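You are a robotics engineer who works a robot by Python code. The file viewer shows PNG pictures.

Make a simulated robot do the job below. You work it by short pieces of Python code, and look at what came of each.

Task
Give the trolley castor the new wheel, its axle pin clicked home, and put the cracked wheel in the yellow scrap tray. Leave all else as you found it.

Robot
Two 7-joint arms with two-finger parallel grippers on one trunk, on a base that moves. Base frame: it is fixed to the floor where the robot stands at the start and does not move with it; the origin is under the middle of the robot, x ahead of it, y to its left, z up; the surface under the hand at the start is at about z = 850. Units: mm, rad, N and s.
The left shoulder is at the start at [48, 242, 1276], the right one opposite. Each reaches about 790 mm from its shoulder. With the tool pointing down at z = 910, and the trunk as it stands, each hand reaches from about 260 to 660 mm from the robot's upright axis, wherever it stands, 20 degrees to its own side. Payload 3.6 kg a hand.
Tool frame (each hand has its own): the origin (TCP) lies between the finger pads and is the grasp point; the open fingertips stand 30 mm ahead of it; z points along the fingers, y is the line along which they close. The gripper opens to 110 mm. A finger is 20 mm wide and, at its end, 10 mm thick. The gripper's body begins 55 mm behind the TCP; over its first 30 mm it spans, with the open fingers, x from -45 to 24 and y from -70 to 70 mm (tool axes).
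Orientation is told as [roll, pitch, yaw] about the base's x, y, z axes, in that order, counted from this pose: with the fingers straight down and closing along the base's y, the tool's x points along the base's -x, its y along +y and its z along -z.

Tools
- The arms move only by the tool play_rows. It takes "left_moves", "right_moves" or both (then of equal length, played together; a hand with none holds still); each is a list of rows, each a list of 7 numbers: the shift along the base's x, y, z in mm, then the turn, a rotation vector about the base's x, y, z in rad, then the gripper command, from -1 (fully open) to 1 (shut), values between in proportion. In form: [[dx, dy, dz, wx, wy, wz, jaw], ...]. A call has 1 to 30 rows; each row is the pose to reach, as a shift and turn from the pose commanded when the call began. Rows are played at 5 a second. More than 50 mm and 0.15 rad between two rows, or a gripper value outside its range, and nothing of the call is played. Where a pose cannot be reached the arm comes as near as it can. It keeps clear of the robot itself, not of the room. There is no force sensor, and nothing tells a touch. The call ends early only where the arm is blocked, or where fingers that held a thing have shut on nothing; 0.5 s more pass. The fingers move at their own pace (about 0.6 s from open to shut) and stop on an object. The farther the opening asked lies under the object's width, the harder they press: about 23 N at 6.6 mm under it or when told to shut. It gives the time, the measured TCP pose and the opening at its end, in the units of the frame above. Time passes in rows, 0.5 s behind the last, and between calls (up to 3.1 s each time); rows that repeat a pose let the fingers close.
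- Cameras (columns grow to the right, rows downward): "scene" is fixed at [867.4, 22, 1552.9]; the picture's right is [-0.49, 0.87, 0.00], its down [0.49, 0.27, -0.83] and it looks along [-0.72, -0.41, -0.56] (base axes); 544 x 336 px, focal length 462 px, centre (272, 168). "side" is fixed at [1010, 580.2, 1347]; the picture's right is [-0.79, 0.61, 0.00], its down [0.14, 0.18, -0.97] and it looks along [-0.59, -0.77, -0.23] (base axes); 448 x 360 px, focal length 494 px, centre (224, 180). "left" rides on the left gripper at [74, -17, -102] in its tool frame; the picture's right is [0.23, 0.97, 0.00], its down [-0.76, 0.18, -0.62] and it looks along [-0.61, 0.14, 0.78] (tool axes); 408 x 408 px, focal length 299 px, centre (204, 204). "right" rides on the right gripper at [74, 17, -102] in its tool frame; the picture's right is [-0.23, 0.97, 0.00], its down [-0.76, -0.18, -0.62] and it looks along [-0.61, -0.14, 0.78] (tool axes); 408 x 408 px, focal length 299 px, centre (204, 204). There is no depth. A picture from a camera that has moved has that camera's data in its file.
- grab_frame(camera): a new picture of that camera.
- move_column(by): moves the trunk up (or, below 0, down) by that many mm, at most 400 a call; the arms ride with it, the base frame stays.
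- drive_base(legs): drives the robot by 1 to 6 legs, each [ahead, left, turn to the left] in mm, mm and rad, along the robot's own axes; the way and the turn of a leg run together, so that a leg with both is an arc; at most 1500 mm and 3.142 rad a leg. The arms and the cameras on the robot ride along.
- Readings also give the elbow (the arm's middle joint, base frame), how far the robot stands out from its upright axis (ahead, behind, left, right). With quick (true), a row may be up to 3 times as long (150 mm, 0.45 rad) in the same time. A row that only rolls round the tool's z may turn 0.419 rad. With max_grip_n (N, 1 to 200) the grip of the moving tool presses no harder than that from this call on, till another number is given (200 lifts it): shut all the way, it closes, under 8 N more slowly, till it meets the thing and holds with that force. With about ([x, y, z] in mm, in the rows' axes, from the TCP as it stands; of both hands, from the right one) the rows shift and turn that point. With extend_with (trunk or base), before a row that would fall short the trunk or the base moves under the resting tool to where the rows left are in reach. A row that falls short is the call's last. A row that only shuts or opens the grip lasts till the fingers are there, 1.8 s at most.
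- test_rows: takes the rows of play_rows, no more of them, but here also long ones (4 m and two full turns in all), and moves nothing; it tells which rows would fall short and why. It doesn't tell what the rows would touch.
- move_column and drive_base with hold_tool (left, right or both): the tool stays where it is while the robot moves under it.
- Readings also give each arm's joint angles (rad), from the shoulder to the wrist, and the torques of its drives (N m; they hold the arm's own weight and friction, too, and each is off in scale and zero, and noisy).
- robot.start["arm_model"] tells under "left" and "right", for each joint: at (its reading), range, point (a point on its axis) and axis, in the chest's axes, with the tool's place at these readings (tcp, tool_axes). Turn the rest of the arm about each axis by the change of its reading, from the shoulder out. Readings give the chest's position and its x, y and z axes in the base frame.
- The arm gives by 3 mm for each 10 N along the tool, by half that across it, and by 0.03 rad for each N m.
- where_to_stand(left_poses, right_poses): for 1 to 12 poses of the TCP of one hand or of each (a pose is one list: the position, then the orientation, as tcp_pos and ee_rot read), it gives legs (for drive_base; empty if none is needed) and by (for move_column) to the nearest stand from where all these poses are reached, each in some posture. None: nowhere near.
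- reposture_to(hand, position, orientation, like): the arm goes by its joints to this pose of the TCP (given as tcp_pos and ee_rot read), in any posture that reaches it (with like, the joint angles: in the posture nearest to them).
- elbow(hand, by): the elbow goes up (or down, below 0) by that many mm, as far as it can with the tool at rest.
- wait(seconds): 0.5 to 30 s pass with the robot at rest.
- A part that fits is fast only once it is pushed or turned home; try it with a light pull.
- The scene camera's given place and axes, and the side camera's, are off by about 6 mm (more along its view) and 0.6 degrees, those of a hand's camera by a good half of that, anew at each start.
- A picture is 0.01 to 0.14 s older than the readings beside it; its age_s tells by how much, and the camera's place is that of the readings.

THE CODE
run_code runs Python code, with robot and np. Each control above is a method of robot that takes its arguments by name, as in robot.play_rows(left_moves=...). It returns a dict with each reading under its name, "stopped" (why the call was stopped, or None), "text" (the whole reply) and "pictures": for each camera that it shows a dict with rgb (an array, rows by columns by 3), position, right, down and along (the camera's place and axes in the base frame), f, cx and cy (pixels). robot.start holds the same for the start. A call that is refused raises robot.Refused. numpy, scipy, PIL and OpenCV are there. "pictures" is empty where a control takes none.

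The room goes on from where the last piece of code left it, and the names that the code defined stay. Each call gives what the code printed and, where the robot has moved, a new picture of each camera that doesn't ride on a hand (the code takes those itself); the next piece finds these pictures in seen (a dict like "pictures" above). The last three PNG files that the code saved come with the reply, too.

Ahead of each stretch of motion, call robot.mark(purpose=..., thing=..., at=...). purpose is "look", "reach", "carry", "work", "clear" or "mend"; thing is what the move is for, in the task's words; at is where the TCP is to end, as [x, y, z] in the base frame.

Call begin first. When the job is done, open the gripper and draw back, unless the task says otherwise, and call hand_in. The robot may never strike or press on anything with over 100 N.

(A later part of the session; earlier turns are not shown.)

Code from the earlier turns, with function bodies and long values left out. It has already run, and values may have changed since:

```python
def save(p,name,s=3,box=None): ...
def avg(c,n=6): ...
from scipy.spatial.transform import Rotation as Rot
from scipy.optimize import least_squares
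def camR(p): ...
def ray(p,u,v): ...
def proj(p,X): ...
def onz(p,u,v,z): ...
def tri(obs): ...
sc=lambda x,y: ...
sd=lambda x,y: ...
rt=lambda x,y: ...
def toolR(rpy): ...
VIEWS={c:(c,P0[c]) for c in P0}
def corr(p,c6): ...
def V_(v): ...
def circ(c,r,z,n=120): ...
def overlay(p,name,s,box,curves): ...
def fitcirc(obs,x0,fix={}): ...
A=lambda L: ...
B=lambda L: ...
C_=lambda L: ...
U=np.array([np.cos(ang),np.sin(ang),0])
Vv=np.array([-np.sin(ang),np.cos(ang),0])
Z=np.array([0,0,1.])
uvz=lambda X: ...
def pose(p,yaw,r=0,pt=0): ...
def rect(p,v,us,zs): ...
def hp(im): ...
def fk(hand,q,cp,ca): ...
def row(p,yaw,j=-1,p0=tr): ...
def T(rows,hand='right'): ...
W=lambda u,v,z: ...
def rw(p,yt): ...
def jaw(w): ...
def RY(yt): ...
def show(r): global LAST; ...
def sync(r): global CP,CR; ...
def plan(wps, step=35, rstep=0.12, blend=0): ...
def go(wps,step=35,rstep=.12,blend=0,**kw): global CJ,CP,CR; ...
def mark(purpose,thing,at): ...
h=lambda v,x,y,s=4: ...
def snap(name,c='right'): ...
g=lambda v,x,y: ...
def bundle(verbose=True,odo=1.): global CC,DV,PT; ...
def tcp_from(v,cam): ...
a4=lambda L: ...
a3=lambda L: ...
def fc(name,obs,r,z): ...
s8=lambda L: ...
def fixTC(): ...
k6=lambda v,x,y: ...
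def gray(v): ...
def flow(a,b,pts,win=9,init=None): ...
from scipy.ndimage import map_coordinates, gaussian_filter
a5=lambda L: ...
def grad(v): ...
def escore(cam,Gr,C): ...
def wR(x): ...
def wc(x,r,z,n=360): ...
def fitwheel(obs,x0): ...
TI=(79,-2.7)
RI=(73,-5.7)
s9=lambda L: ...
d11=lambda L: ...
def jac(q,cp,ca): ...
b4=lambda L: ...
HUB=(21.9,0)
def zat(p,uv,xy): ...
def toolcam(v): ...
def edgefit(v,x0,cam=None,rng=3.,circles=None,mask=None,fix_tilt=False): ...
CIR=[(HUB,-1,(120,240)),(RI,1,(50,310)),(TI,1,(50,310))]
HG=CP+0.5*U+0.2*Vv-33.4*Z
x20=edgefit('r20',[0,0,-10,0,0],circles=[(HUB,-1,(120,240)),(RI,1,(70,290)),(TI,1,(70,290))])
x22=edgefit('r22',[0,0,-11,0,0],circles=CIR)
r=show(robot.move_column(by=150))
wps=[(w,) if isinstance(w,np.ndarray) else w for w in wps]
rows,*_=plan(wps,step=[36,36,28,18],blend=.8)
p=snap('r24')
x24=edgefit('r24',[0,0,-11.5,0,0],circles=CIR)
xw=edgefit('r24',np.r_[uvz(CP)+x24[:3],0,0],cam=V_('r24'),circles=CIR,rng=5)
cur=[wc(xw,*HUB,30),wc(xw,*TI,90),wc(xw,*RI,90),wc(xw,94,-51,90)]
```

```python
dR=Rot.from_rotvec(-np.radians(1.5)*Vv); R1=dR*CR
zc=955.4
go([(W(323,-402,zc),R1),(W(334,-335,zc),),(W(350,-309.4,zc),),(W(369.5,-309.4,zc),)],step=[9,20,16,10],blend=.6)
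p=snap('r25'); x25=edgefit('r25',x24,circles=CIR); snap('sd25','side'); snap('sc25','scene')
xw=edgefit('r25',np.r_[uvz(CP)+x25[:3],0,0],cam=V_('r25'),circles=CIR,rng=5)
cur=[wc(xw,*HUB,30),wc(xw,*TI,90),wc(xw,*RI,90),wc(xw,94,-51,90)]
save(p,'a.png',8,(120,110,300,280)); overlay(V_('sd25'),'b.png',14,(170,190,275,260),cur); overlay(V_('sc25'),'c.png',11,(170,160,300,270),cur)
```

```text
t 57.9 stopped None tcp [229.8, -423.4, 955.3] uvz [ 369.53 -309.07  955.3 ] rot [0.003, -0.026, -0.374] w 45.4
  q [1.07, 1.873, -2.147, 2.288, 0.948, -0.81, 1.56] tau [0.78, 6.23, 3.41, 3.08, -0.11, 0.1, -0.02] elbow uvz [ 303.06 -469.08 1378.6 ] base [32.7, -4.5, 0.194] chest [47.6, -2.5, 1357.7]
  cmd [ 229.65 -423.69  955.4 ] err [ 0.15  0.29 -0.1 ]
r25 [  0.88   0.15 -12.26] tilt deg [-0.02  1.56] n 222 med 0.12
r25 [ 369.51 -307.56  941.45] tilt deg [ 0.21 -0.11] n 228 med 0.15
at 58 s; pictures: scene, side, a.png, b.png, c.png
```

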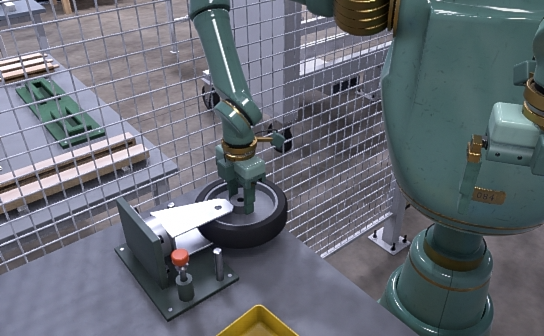

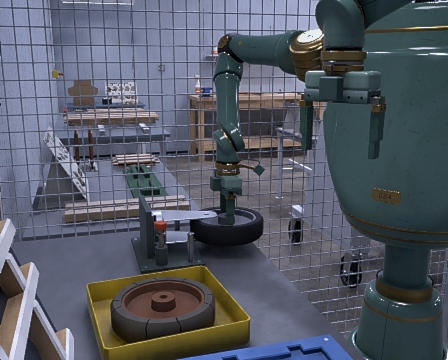

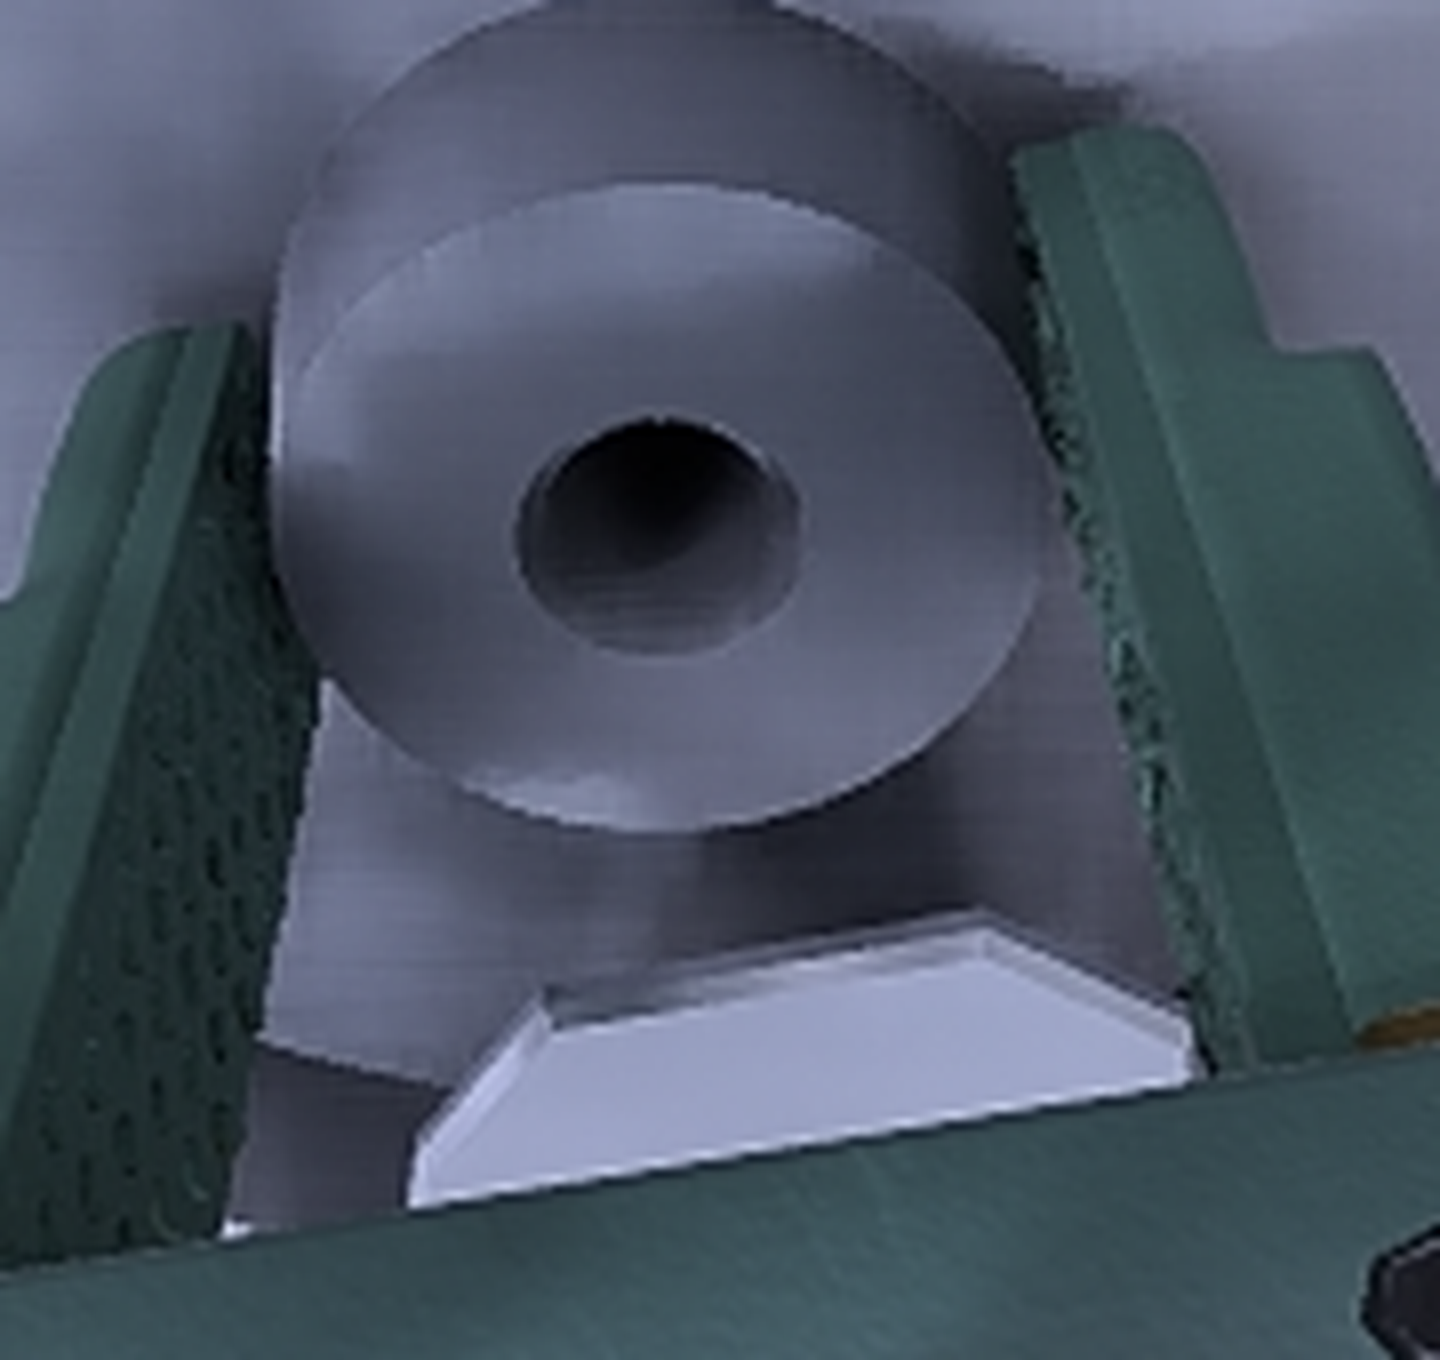

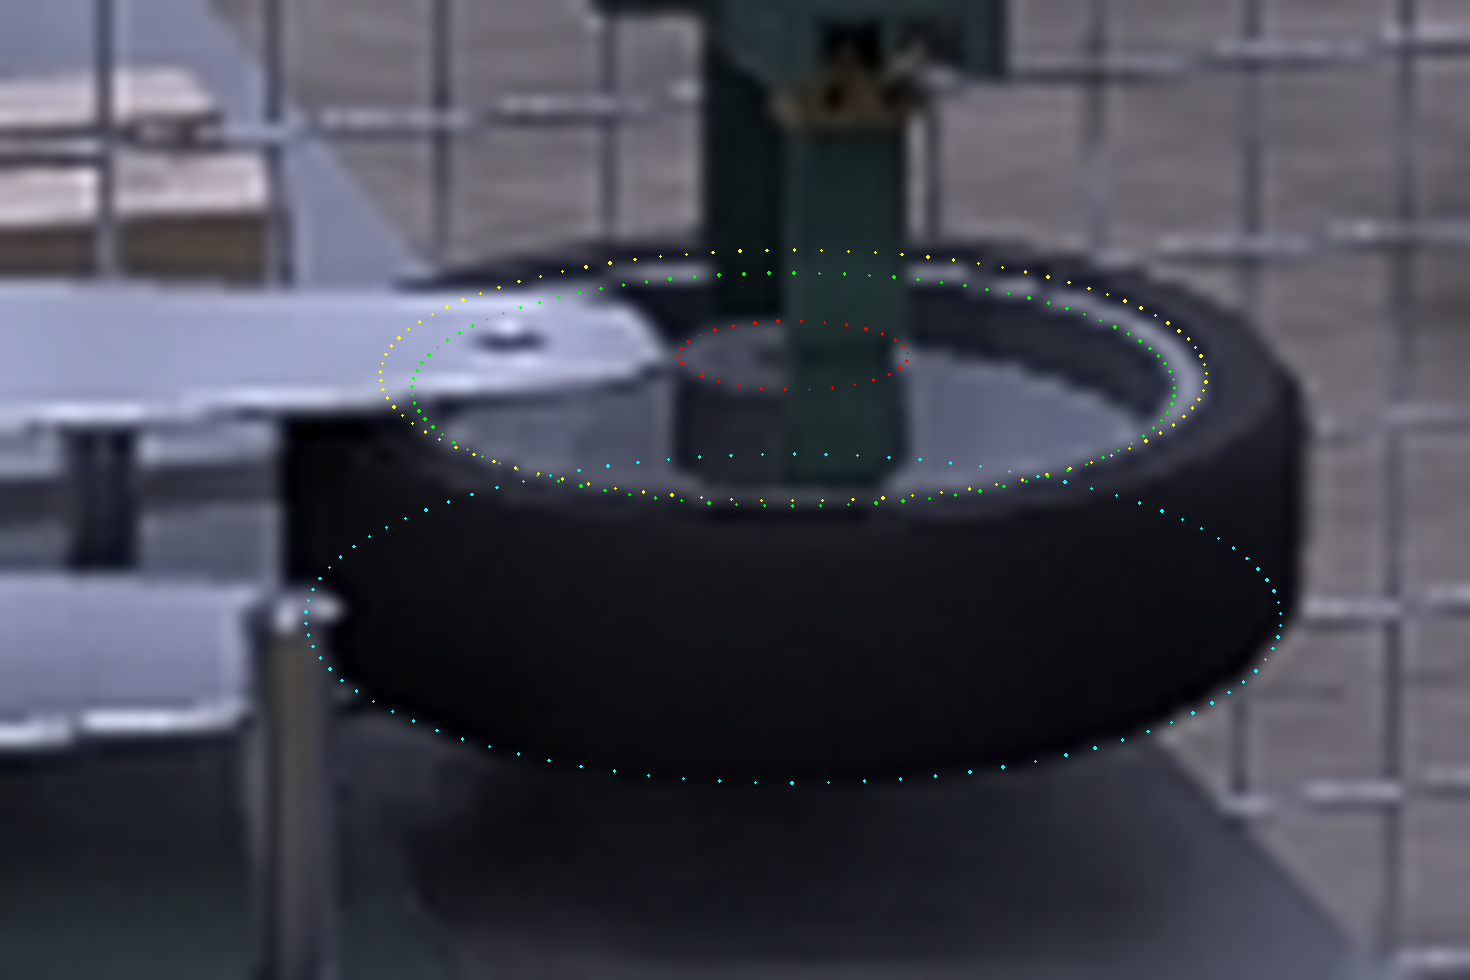

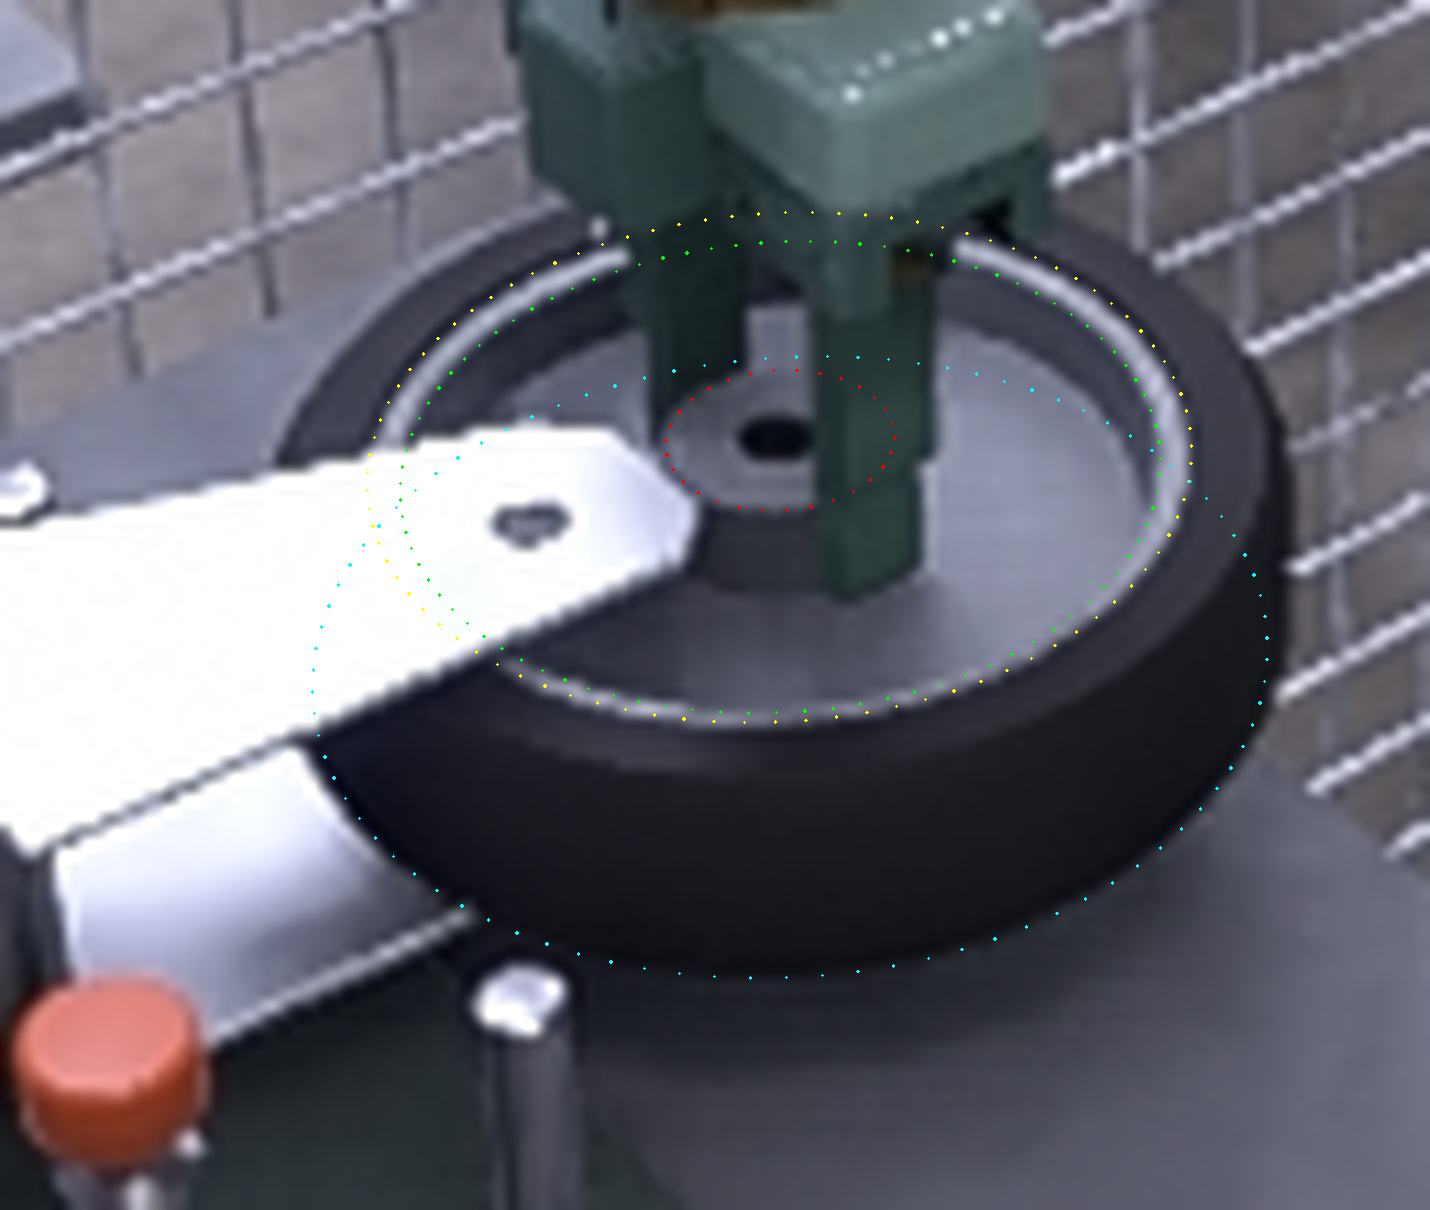

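```python
def edgepts(v,cam,x,circles,rng=1.8):
    im=gaussian_filter(VIEWS[v][1]['rgb'].astype(float).mean(2),.4);D=[]
    for (R,z),sg,(a0,a1) in circles:
        C=wc(x,R,z,360);q=proj(cam,C);qo=proj(cam,wc(x,R+.5,z,360));t=np.gradient(q,axis=0);nn=np.c_[t[:,1],-t[:,0]];nn/=np.linalg.norm(nn,axis=1)[:,None];nn*=np.sign(((qo-q)*nn).sum(1))[:,None]
        for i in np.arange(a0,a1)%360:
            s=np.arange(-rng,rng+.01,.05);pp=q[i]+s[:,None]*nn[i];pr=map_coordinates(im,[pp[:,1]-.5,pp[:,0]-.5],order=3,prefilter=False);d=np.gradient(pr)*sg*20;k=d.argmax()
            if 0<k<len(s)-1 and d[k]>3: D.append((circ([0,0],R,z,360)[i],pp[k],nn[i]))
    return [np.array(a) for a in zip(*D)]
def zfit(v,x,circles,free=(2,)):
    cam=V_(v);x=np.array(x,float);free=list(free)
    for it in range(2):
        L,Q,N=edgepts(v,cam,x,circles)
        def f(y):
            xx=x.copy();xx[free]=y; return ((proj(cam,L@wR(xx).T+W(*xx[:3]))-Q)*N).sum(1)
        x[free]=least_squares(f,x[free],loss='soft_l1',f_scale=.2).x
    return x[free],len(L)
xo=[424.75,-308.6,942.5,0,0]; xn=[369.8,-308.3,942,0,0]; xt=[750.3,-358.3,902.6,0,0]
for nm,cc in [('bottom',[((94,-51),1,(75,125))]),('near tyre edge',[(TI,-1,(20,110))]),('web edge',[((69.5,-21),-1,(175,215))])]:
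    print(nm,'side old',zfit('sd4',xo,cc),'new',zfit('sd25',xn,cc),'r24',zfit('sd24',[322.3,-413,945.8,0,.026],cc),'table',zfit('side',xt,cc))
    print(nm,'scene old',zfit('sc4',xo,cc),'new',zfit('sc25',xn,cc),'table',zfit('scene',xt,cc))
cc=[((100,-20),1,(135,150))]
print('u old',zfit('sd4',xo,cc,(0,)),'new',zfit('sd25',xn,cc,(0,)))
cc=[(RI,1,(125,165))]
print('u old',zfit('sd4',xo,cc,(0,)),'new',zfit('sd25',xn,cc,(0,)))
c25=V_('r25');e8=lambda x,y:(120+x/8,110+y/8)
for nm,uv,z in [('A low',e8(980,909),945),('B low',e8(541,989),945),('A top',e8(984,952),949),('B top',e8(551,1030),949)]: print(nm,uvz(onz(c25,*uv,z)))
for v,s,pts in [('r3',3,[(652,271),(471,315)]),('r2',3,[(660,273),(479,317)]),('r1',4,[(852,235),(667,284)]),('r4',3,[(640,128),(525,160)])]: print(v,[uvz(onz(DV[v],a/s,b/s,945)) for a,b in pts])
```

```text
bottom side old (array([942.61]), 50) new (array([941.32]), 50) r24 (array([945.72]), 50) table (array([902.41]), 50)
bottom scene old (array([940.75]), 42) new (array([939.73]), 39) table (array([901.35]), 47)
near tyre edge side old (array([937.26]), 63) new (array([941.06]), 90) r24 (array([944.78]), 81) table (array([902.95]), 90)
near tyre edge scene old (array([941.]), 8) new (array([940.65]), 90) table (array([902.09]), 90)
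web edge side old (array([943.45]), 32) new (array([942.49]), 40) r24 (array([946.82]), 40) table (array([904.23]), 40)
web edge scene old (array([943.5]), 26) new (array([942.44]), 23) table (array([903.63]), 40)
u old (array([425.11]), 15) new (array([370.59]), 15)
u old (array([425.43]), 40) new (array([370.28]), 40)
A low [ 397.99 -294.14  945.  ]
B low [ 398.34 -322.07  945.  ]
A top [ 397.68 -294.3   949.  ]
B top [ 398.03 -321.23  949.  ]
r3 [array([ 398.66, -294.7 ,  945.  ]), array([ 398.68, -323.24,  945.  ])]
r2 [array([ 398.74, -294.51,  945.  ]), array([ 398.81, -322.97,  945.  ])]
r1 [array([ 398.36, -294.65,  945.  ]), array([ 398.58, -323.46,  945.  ])]
r4 [array([ 398.21, -294.69,  945.  ]), array([ 398.49, -323.4 ,  945.  ])]
at 58 s; pictures: none, as the robot has not moved
```

```python
def relz(tag,xg):
    snap('sd'+tag,'side');snap('sc'+tag,'scene');xg=np.array(xg,float)
    cc=[((100,-20),1,(135,150))]; u=zfit('sd'+tag,xg,cc,(0,))[0][0]-zfit('sd4',xo,cc,(0,))[0][0]+xo[0]-.3; xg[0]=u
    out=[]
    for cc in ([((94,-51),1,(75,125))],[((69.5,-21),-1,(175,215))]):
        for c_ in('sd','sc'): out.append(zfit(c_+tag,xg,cc)[0][0]-zfit(c_+'4',xo,cc)[0][0])
    print(tag,'u',round(u,2),'height over seat',np.array(out)); return u,float(np.median(out))
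mark('work','new wheel',W(394,-309.9,957.5))
go([(W(372.5,-309.9,957.6),)])
u,dz=relz('26',[372.8,-308.6,943.5,0,0])
assert -0.5<dz<2.5
go([(CP+2*U+(1.1-dz)*Z,),(CP+14.5*U+(1.1-dz)*Z,)],step=[3,5])
p=snap('r27'); x27=edgefit('r27',x25,circles=CIR); u,dz=relz('27',[387.3,-308.6,943.5,0,0])
save(p,'a.png',8,(120,110,300,280)); save(VIEWS['sc27'][1],'b.png',11,(170,160,300,270))
```

```text
t 58.3 stopped None tcp [231.2, -424.5, 958.6] uvz [ 371.23 -309.58  958.6 ] rot [0.001, -0.026, -0.375] w 45.4
  q [1.063, 1.881, -2.126, 2.286, 0.976, -0.813, 1.536] tau [1.31, 6.6, 3.21, 3.09, -0.12, -0.01, 0.01] elbow uvz [ 299.47 -470.07 1379.8 ] base [32.7, -4.5, 0.194] chest [47.5, -2.6, 1357.8]
  cmd [ 232.26 -425.26  957.6 ] err [-1.06  0.76  1.  ]
26 u 373.37 height over seat [1.95 3.05 2.36 2.87]
Traceback (most recent call last):
  File "code43", line 12, in <module>
    assert -0.5<dz<2.5
           ^^^^^^^^^^^
AssertionError
at 58 s; pictures: scene, side
```

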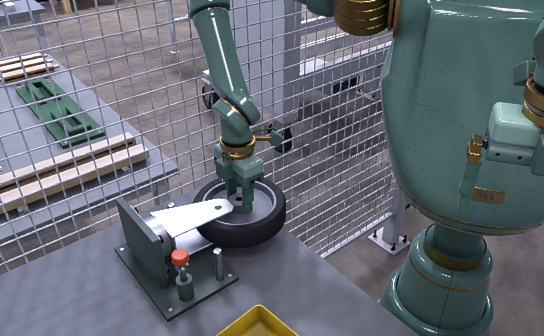

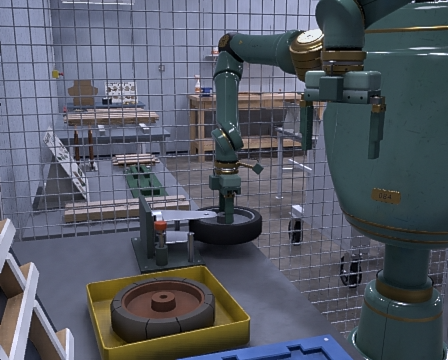

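```python
u,dz=relz('26b',[372.8,-308.6,943.5,0,0])
p=snap('r26'); x26=edgefit('r26',x25,circles=CIR); xw=edgefit('r26',np.r_[uvz(CP)+x26[:3],0,0],cam=V_('r26'),circles=CIR,rng=5)
save(p,'a.png',8,(120,110,300,280))
fl=flow('r25','r26',[e8(980,925),e8(545,1005)],11); print(fl)
for q,f_ in zip([e8(980,909),e8(541,989)],fl): print(uvz(onz(V_('r26'),*(np.array(q)+f_),945)))
print(flow('sd25','sd26b',[(228,186),(226,197),(230,160)],9),flow('sc25','sc26b',[(240,165),(238,148)],11))
```

```text
26b u 373.36 height over seat [1.96 3.08 2.35 2.89]
r26 [  0.86   0.15 -12.32] tilt deg [-0.02  1.5 ] n 222 med 0.2
r26 [ 372.81 -309.76  944.59] tilt deg [-0.    0.05] n 224 med 0.2
[[ 1.39 -8.58]
 [ 2.45 -8.92]]
[ 398.67 -294.91  945.  ]
[ 398.86 -322.32  945.  ]
[[-1.56 -1.62]
 [-1.37 -1.27]
 [-1.44  4.76]] [[-1.66 -0.95]
 [-1.16 -0.97]]
at 58 s; pictures: a.png
```

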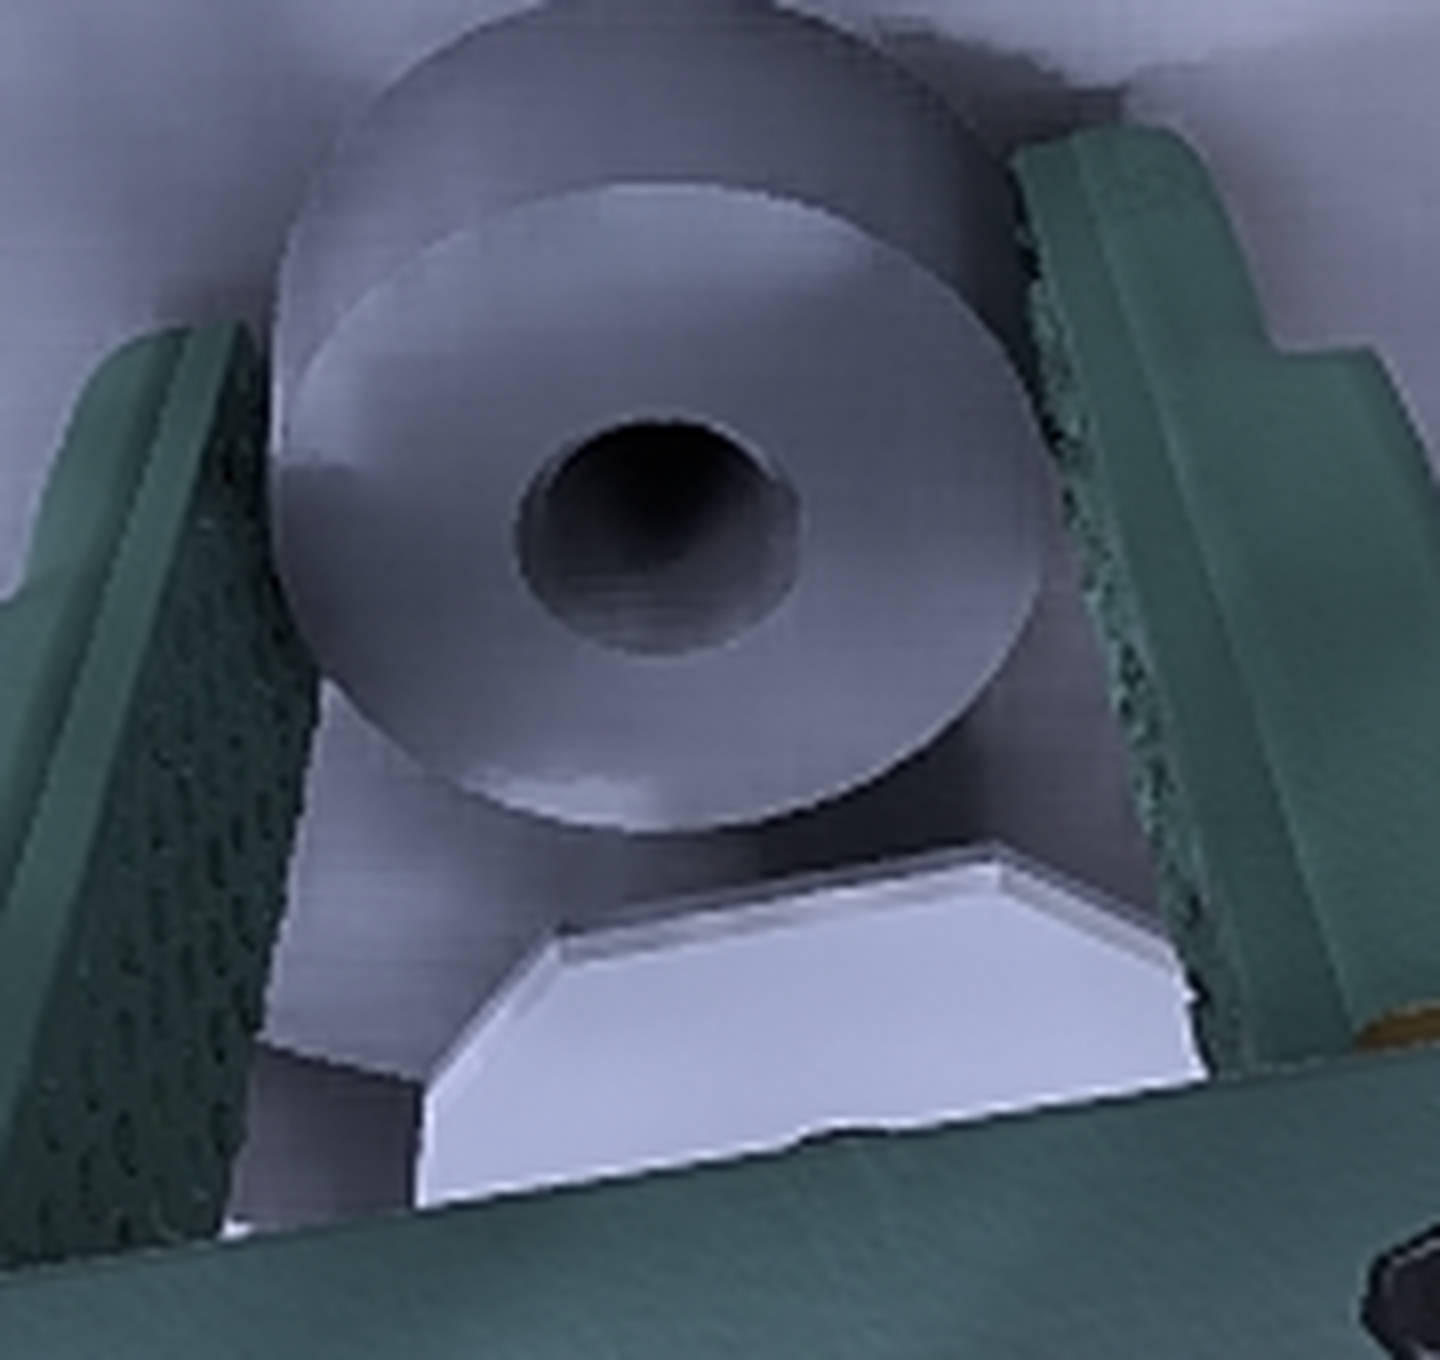

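```python
go([(W(374,-309.2,956.9),),(W(379.5,-309.2,956.9),)],step=[3,3])
p=snap('r27'); x27=edgefit('r27',x25,circles=CIR); u,dz=relz('27',[380,-308.8,943.5,0,0])
save(p,'a.png',6,(120,110,300,280))
if u>378.8 and abs(x27[0]-x26[0])<.7 and abs(x27[4]-x26[4])<.015:
    go([(W(387,-309.2,956.8),)],step=4)
    p=snap('r28'); x28=edgefit('r28',x27,circles=CIR); u,dz=relz('28',[387.5,-308.8,943.5,0,0])
    save(p,'b.png',6,(120,110,300,280)); save(VIEWS['sc28'][1],'c.png',11,(170,160,300,270))
```

```text
t 59.3 stopped None tcp [240.1, -427.8, 957.5] uvz [ 380.72 -309.37  957.5 ] rot [0.003, -0.026, -0.375] w 45.4
  q [1.061, 1.866, -2.103, 2.269, 1.007, -0.817, 1.522] tau [1.47, 6.65, 3.85, 3.3, -0.11, -0.08, 0.02] elbow uvz [ 303.14 -468.19 1379.5 ] base [32.7, -4.5, 0.194] chest [47.8, -2.7, 1357.7]
  cmd [ 239.03 -427.19  956.9 ] err [ 1.07 -0.61  0.6 ]
r27 [  0.85   0.16 -12.44] tilt deg [-0.03  1.49] n 227 med 0.2
27 u 379.85 height over seat [0.52 0.76 0.27 0.03]
t 60.0 stopped None tcp [245.4, -431.2, 957.5] uvz [ 386.9  -310.58  957.5 ] rot [0.001, -0.025, -0.376] w 45.4
  q [1.058, 1.857, -2.08, 2.251, 1.044, -0.819, 1.496] tau [1.32, 6.62, 3.8, 3.01, -0.15, -0.07, 0.01] elbow uvz [ 306.26 -468.46 1376.4 ] base [32.7, -4.5, 0.194] chest [47.7, -2.6, 1357.8]
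  cmd [ 246.   -429.95  956.8 ] err [-0.6  -1.25  0.7 ]
r28 [  0.84   0.16 -12.56] tilt deg [-0.02  1.48] n 228 med 0.19
28 u 388.16 height over seat [ 0.21 -0.03  0.62  0.58]
at 60 s; pictures: scene, side, a.png, b.png, c.png
```

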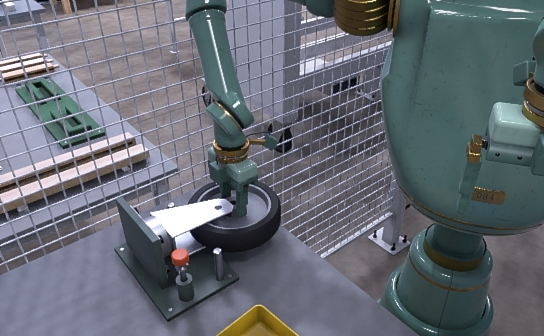

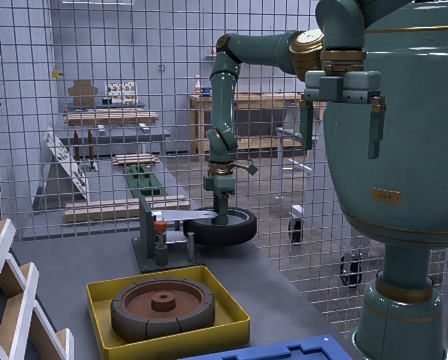

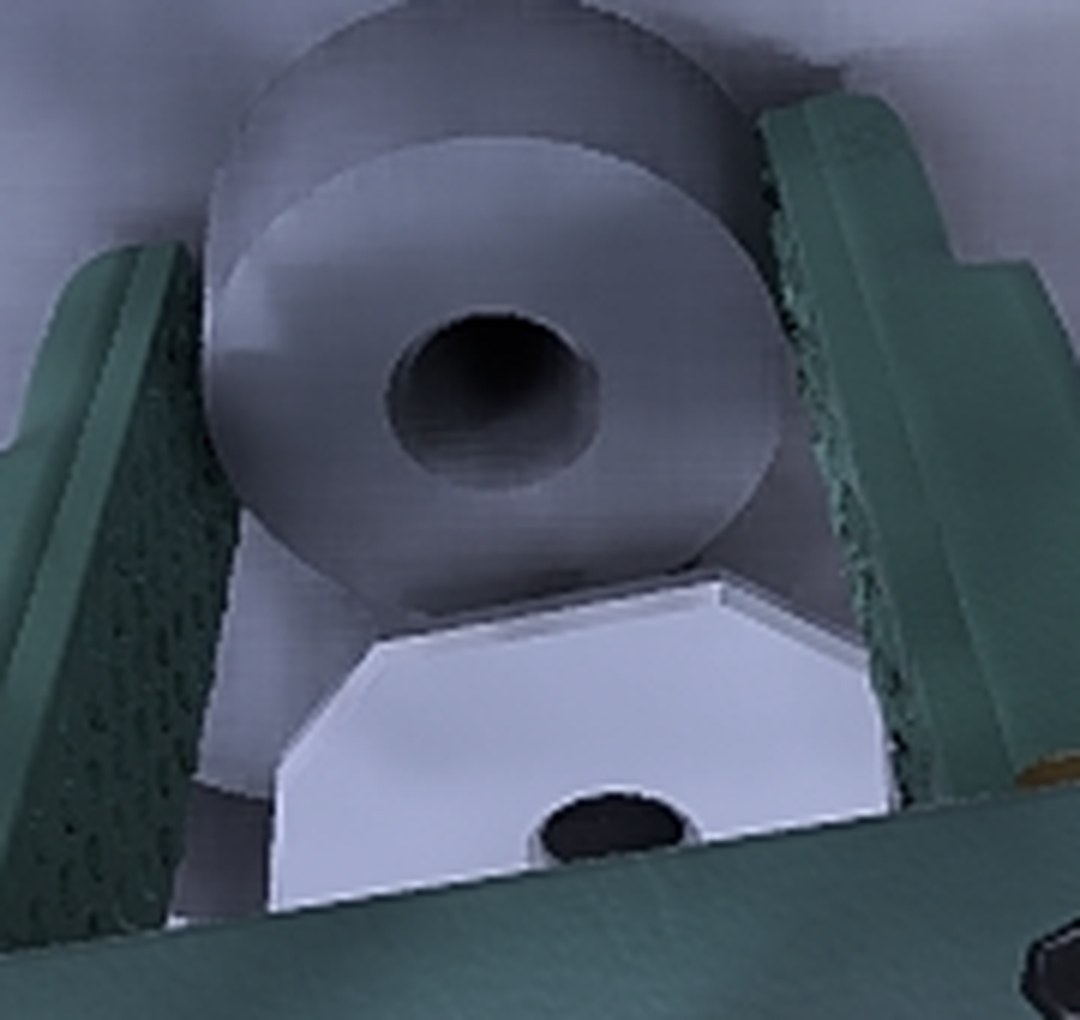

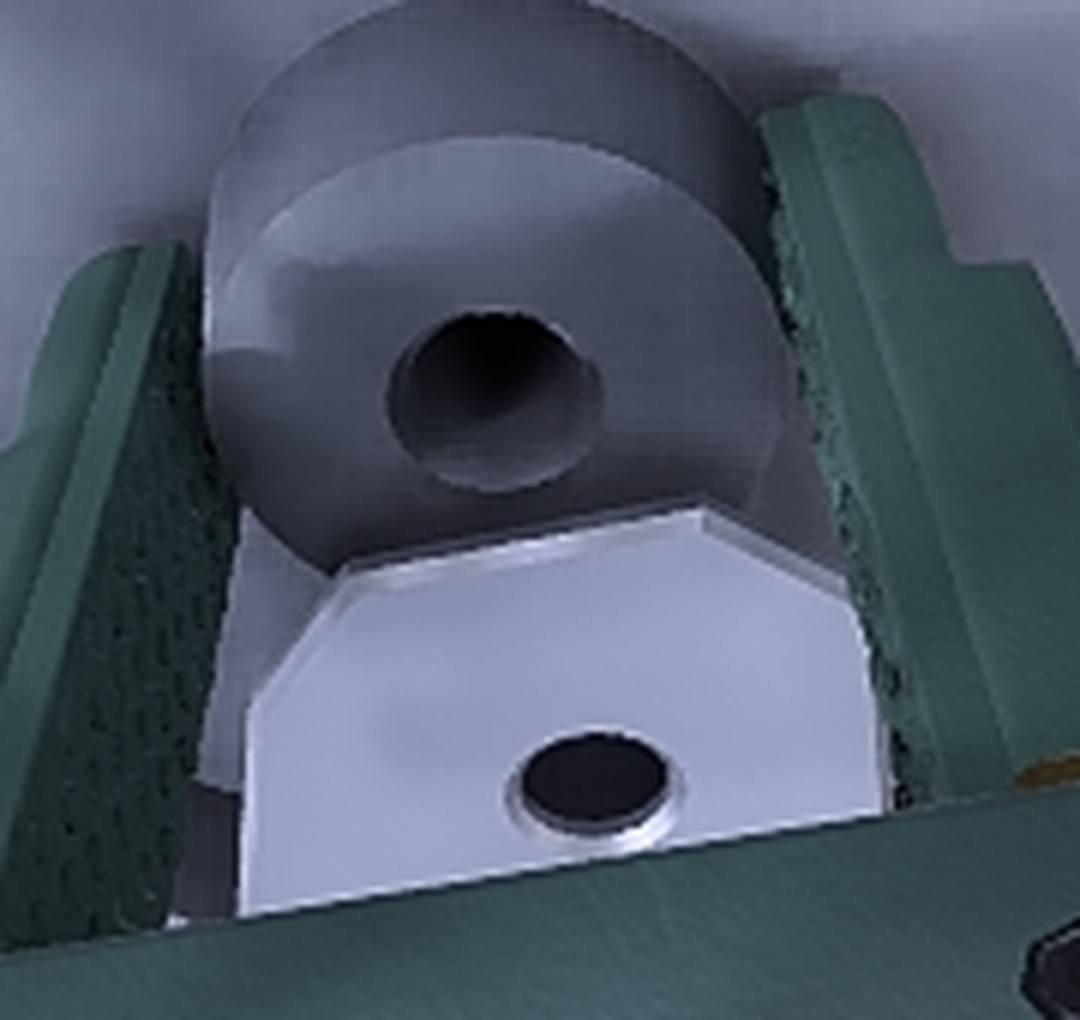

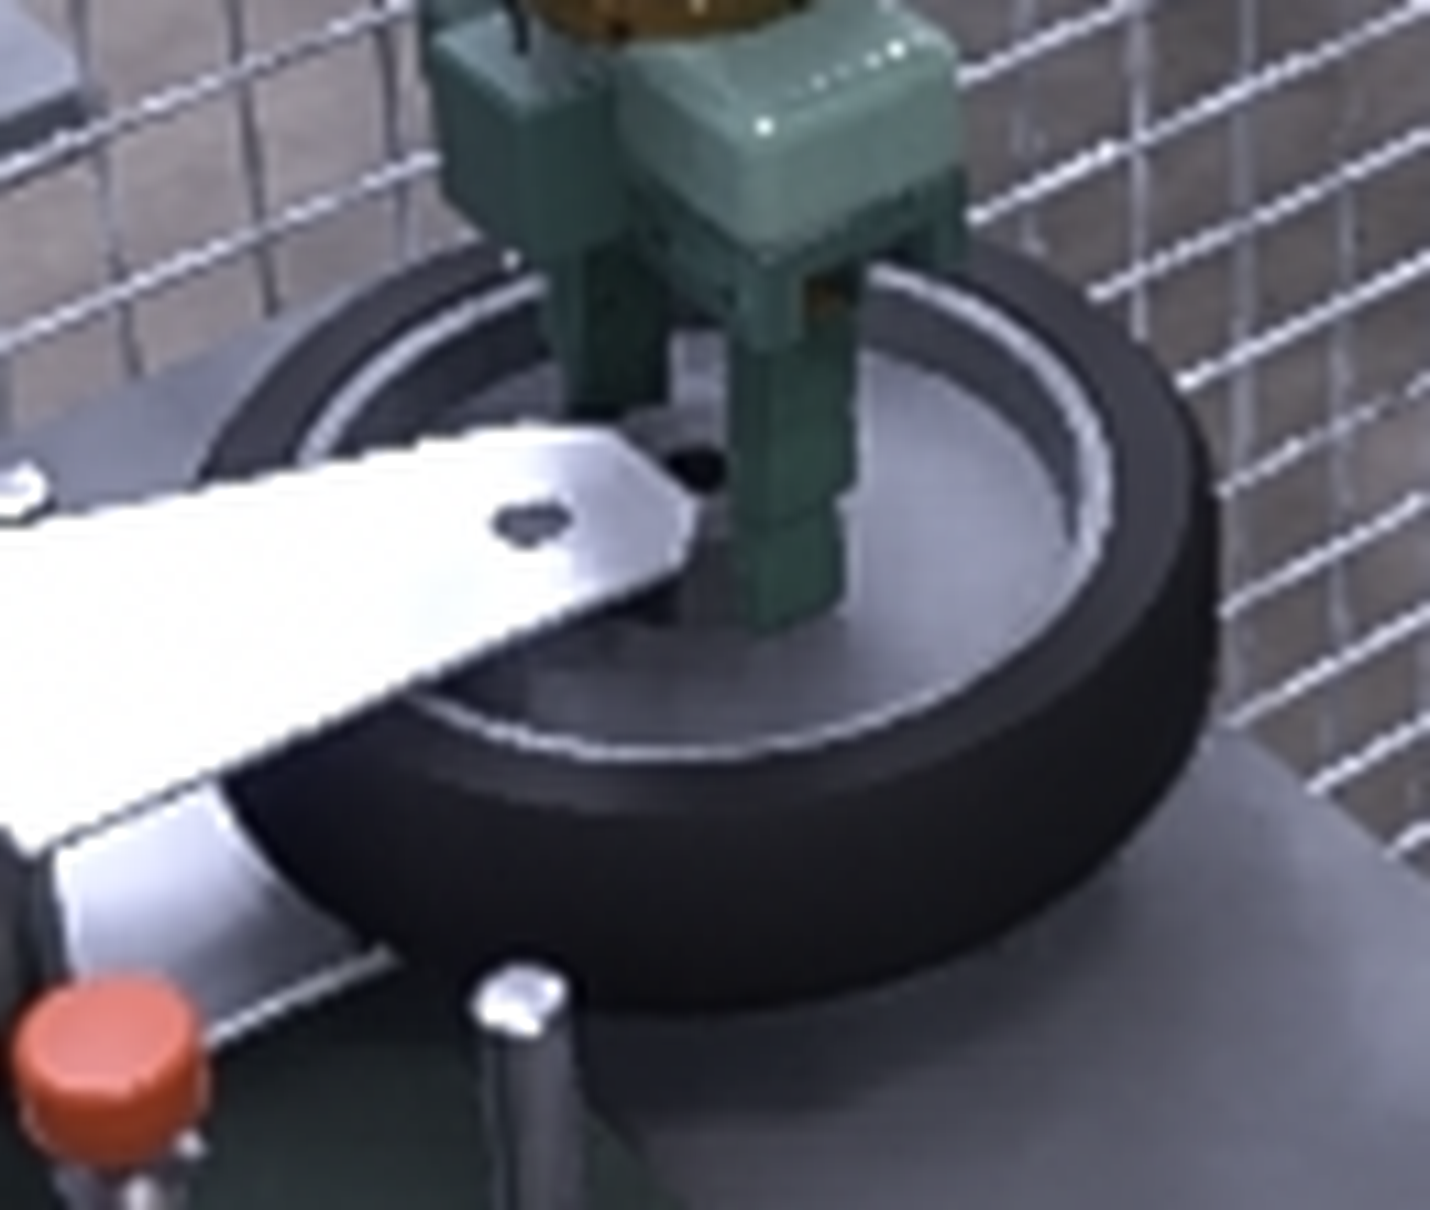

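```python
go([(W(391.5,-309.2,956.9),)],step=5)
u,dz=relz('29',[392.5,-308.8,943,0,0])
if u>391:
    go([(W(395.5,-309.2,956.3),)],step=5); u,dz=relz('30',[396.5,-308.8,943,0,0])
p=snap('r30'); x30=edgefit('r30',x28,circles=CIR); save(p,'a.png',6,(120,110,300,280))
```

```text
t 60.7 stopped None tcp [250.6, -430.8, 957.2] uvz [ 391.59 -308.3   957.2 ] rot [-0.001, -0.025, -0.376] w 45.4
  q [1.056, 1.854, -2.068, 2.241, 1.065, -0.82, 1.482] tau [1.78, 6.5, 4.19, 2.63, -0.04, 0.11, -0.05] elbow uvz [ 308.27 -467.55 1378.7 ] base [32.7, -4.5, 0.194] chest [47.6, -2.5, 1357.8]
  cmd [ 250.18 -431.61  956.9 ] err [0.42 0.81 0.3 ]
29 u 392.14 height over seat [0.29 0.73 0.58 0.26]
t 61.1 stopped None tcp [252.4, -430.9, 957.7] uvz [ 393.3  -307.73  957.7 ] rot [-0.001, -0.025, -0.376] w 45.4
  q [1.056, 1.847, -2.058, 2.232, 1.08, -0.824, 1.475] tau [1.24, 6.52, 4.33, 2.1, -0.15, -0.08, -0.08] elbow uvz [ 310.02 -464.92 1377.4 ] base [32.6, -4.5, 0.194] chest [47.2, -2.0, 1357.8]
  cmd [ 253.9  -433.08  956.3 ] err [-1.5   2.18  1.4 ]
30 u 395.0 height over seat [-0.21 -1.28  0.08 -0.63]
r30 [  0.77   0.16 -12.62] tilt deg [-0.04  1.24] n 226 med 0.15
at 61 s; pictures: scene, side, a.png
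```

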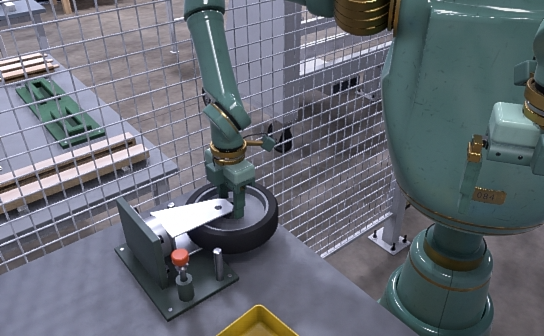

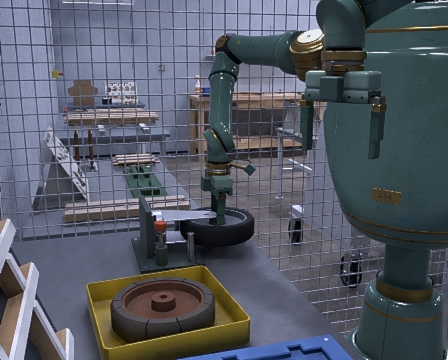

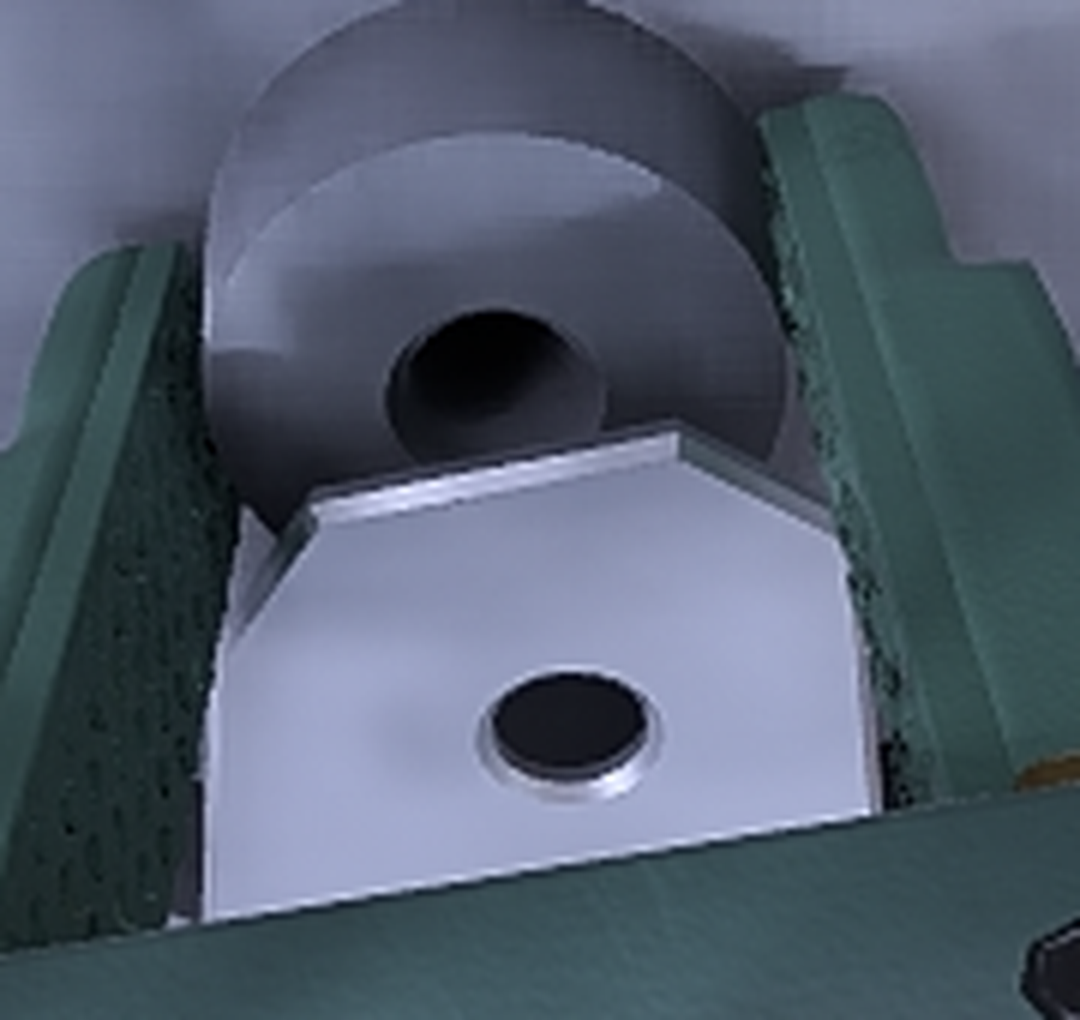

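```python
mark('work','new wheel',W(459,-309.4,958))
go([(CP-0.7*U+0.5*Z,None,jaw(92))])
p=snap('r31'); x31=edgefit('r31',x30,circles=[(HUB,-1,(120,240)),(RI,1,(80,280)),(TI,1,(80,280))],rng=6); u,dz=relz('31',[395,-308.8,942.5,0,0])
xw=edgefit('r31',np.r_[uvz(CP)+x31[:3],x31[3],x31[4]-.026],cam=V_('r31'),circles=[(HUB,-1,(120,240)),(RI,1,(80,280)),(TI,1,(80,280))],rng=5)
save(p,'a.png',3); save(VIEWS['sd31'][1],'b.png',14,(160,190,265,260)); save(VIEWS['sc31'][1],'c.png',11,(160,160,290,270))
```

```text
t 61.9 stopped None tcp [253.4, -430.9, 957.3] uvz [ 394.23 -307.36  957.3 ] rot [-0.001, -0.025, -0.376] w 92.2
  q [1.105, 1.85, -2.101, 2.227, 1.086, -0.833, 1.463] tau [-0.43, 5.62, 2.44, 1.89, -0.05, 0.06, -0.03] elbow uvz [ 306.11 -467.55 1373.5 ] base [32.7, -4.5, 0.194] chest [46.9, -1.8, 1358.5]
  cmd [ 253.25 -432.82  956.8 ] err [0.15 1.92 0.5 ]
r31 [ -1.68   0.3  -12.33] tilt deg [-0.15 -1.52] n 181 med 0.17
31 u 393.48 height over seat [-2.28 -2.1  -3.05 -2.17]
r31 [ 393.83 -306.7   943.6 ] tilt deg [-0.15 -2.96] n 180 med 0.17
at 62 s; pictures: scene, side, a.png, b.png, c.png
```

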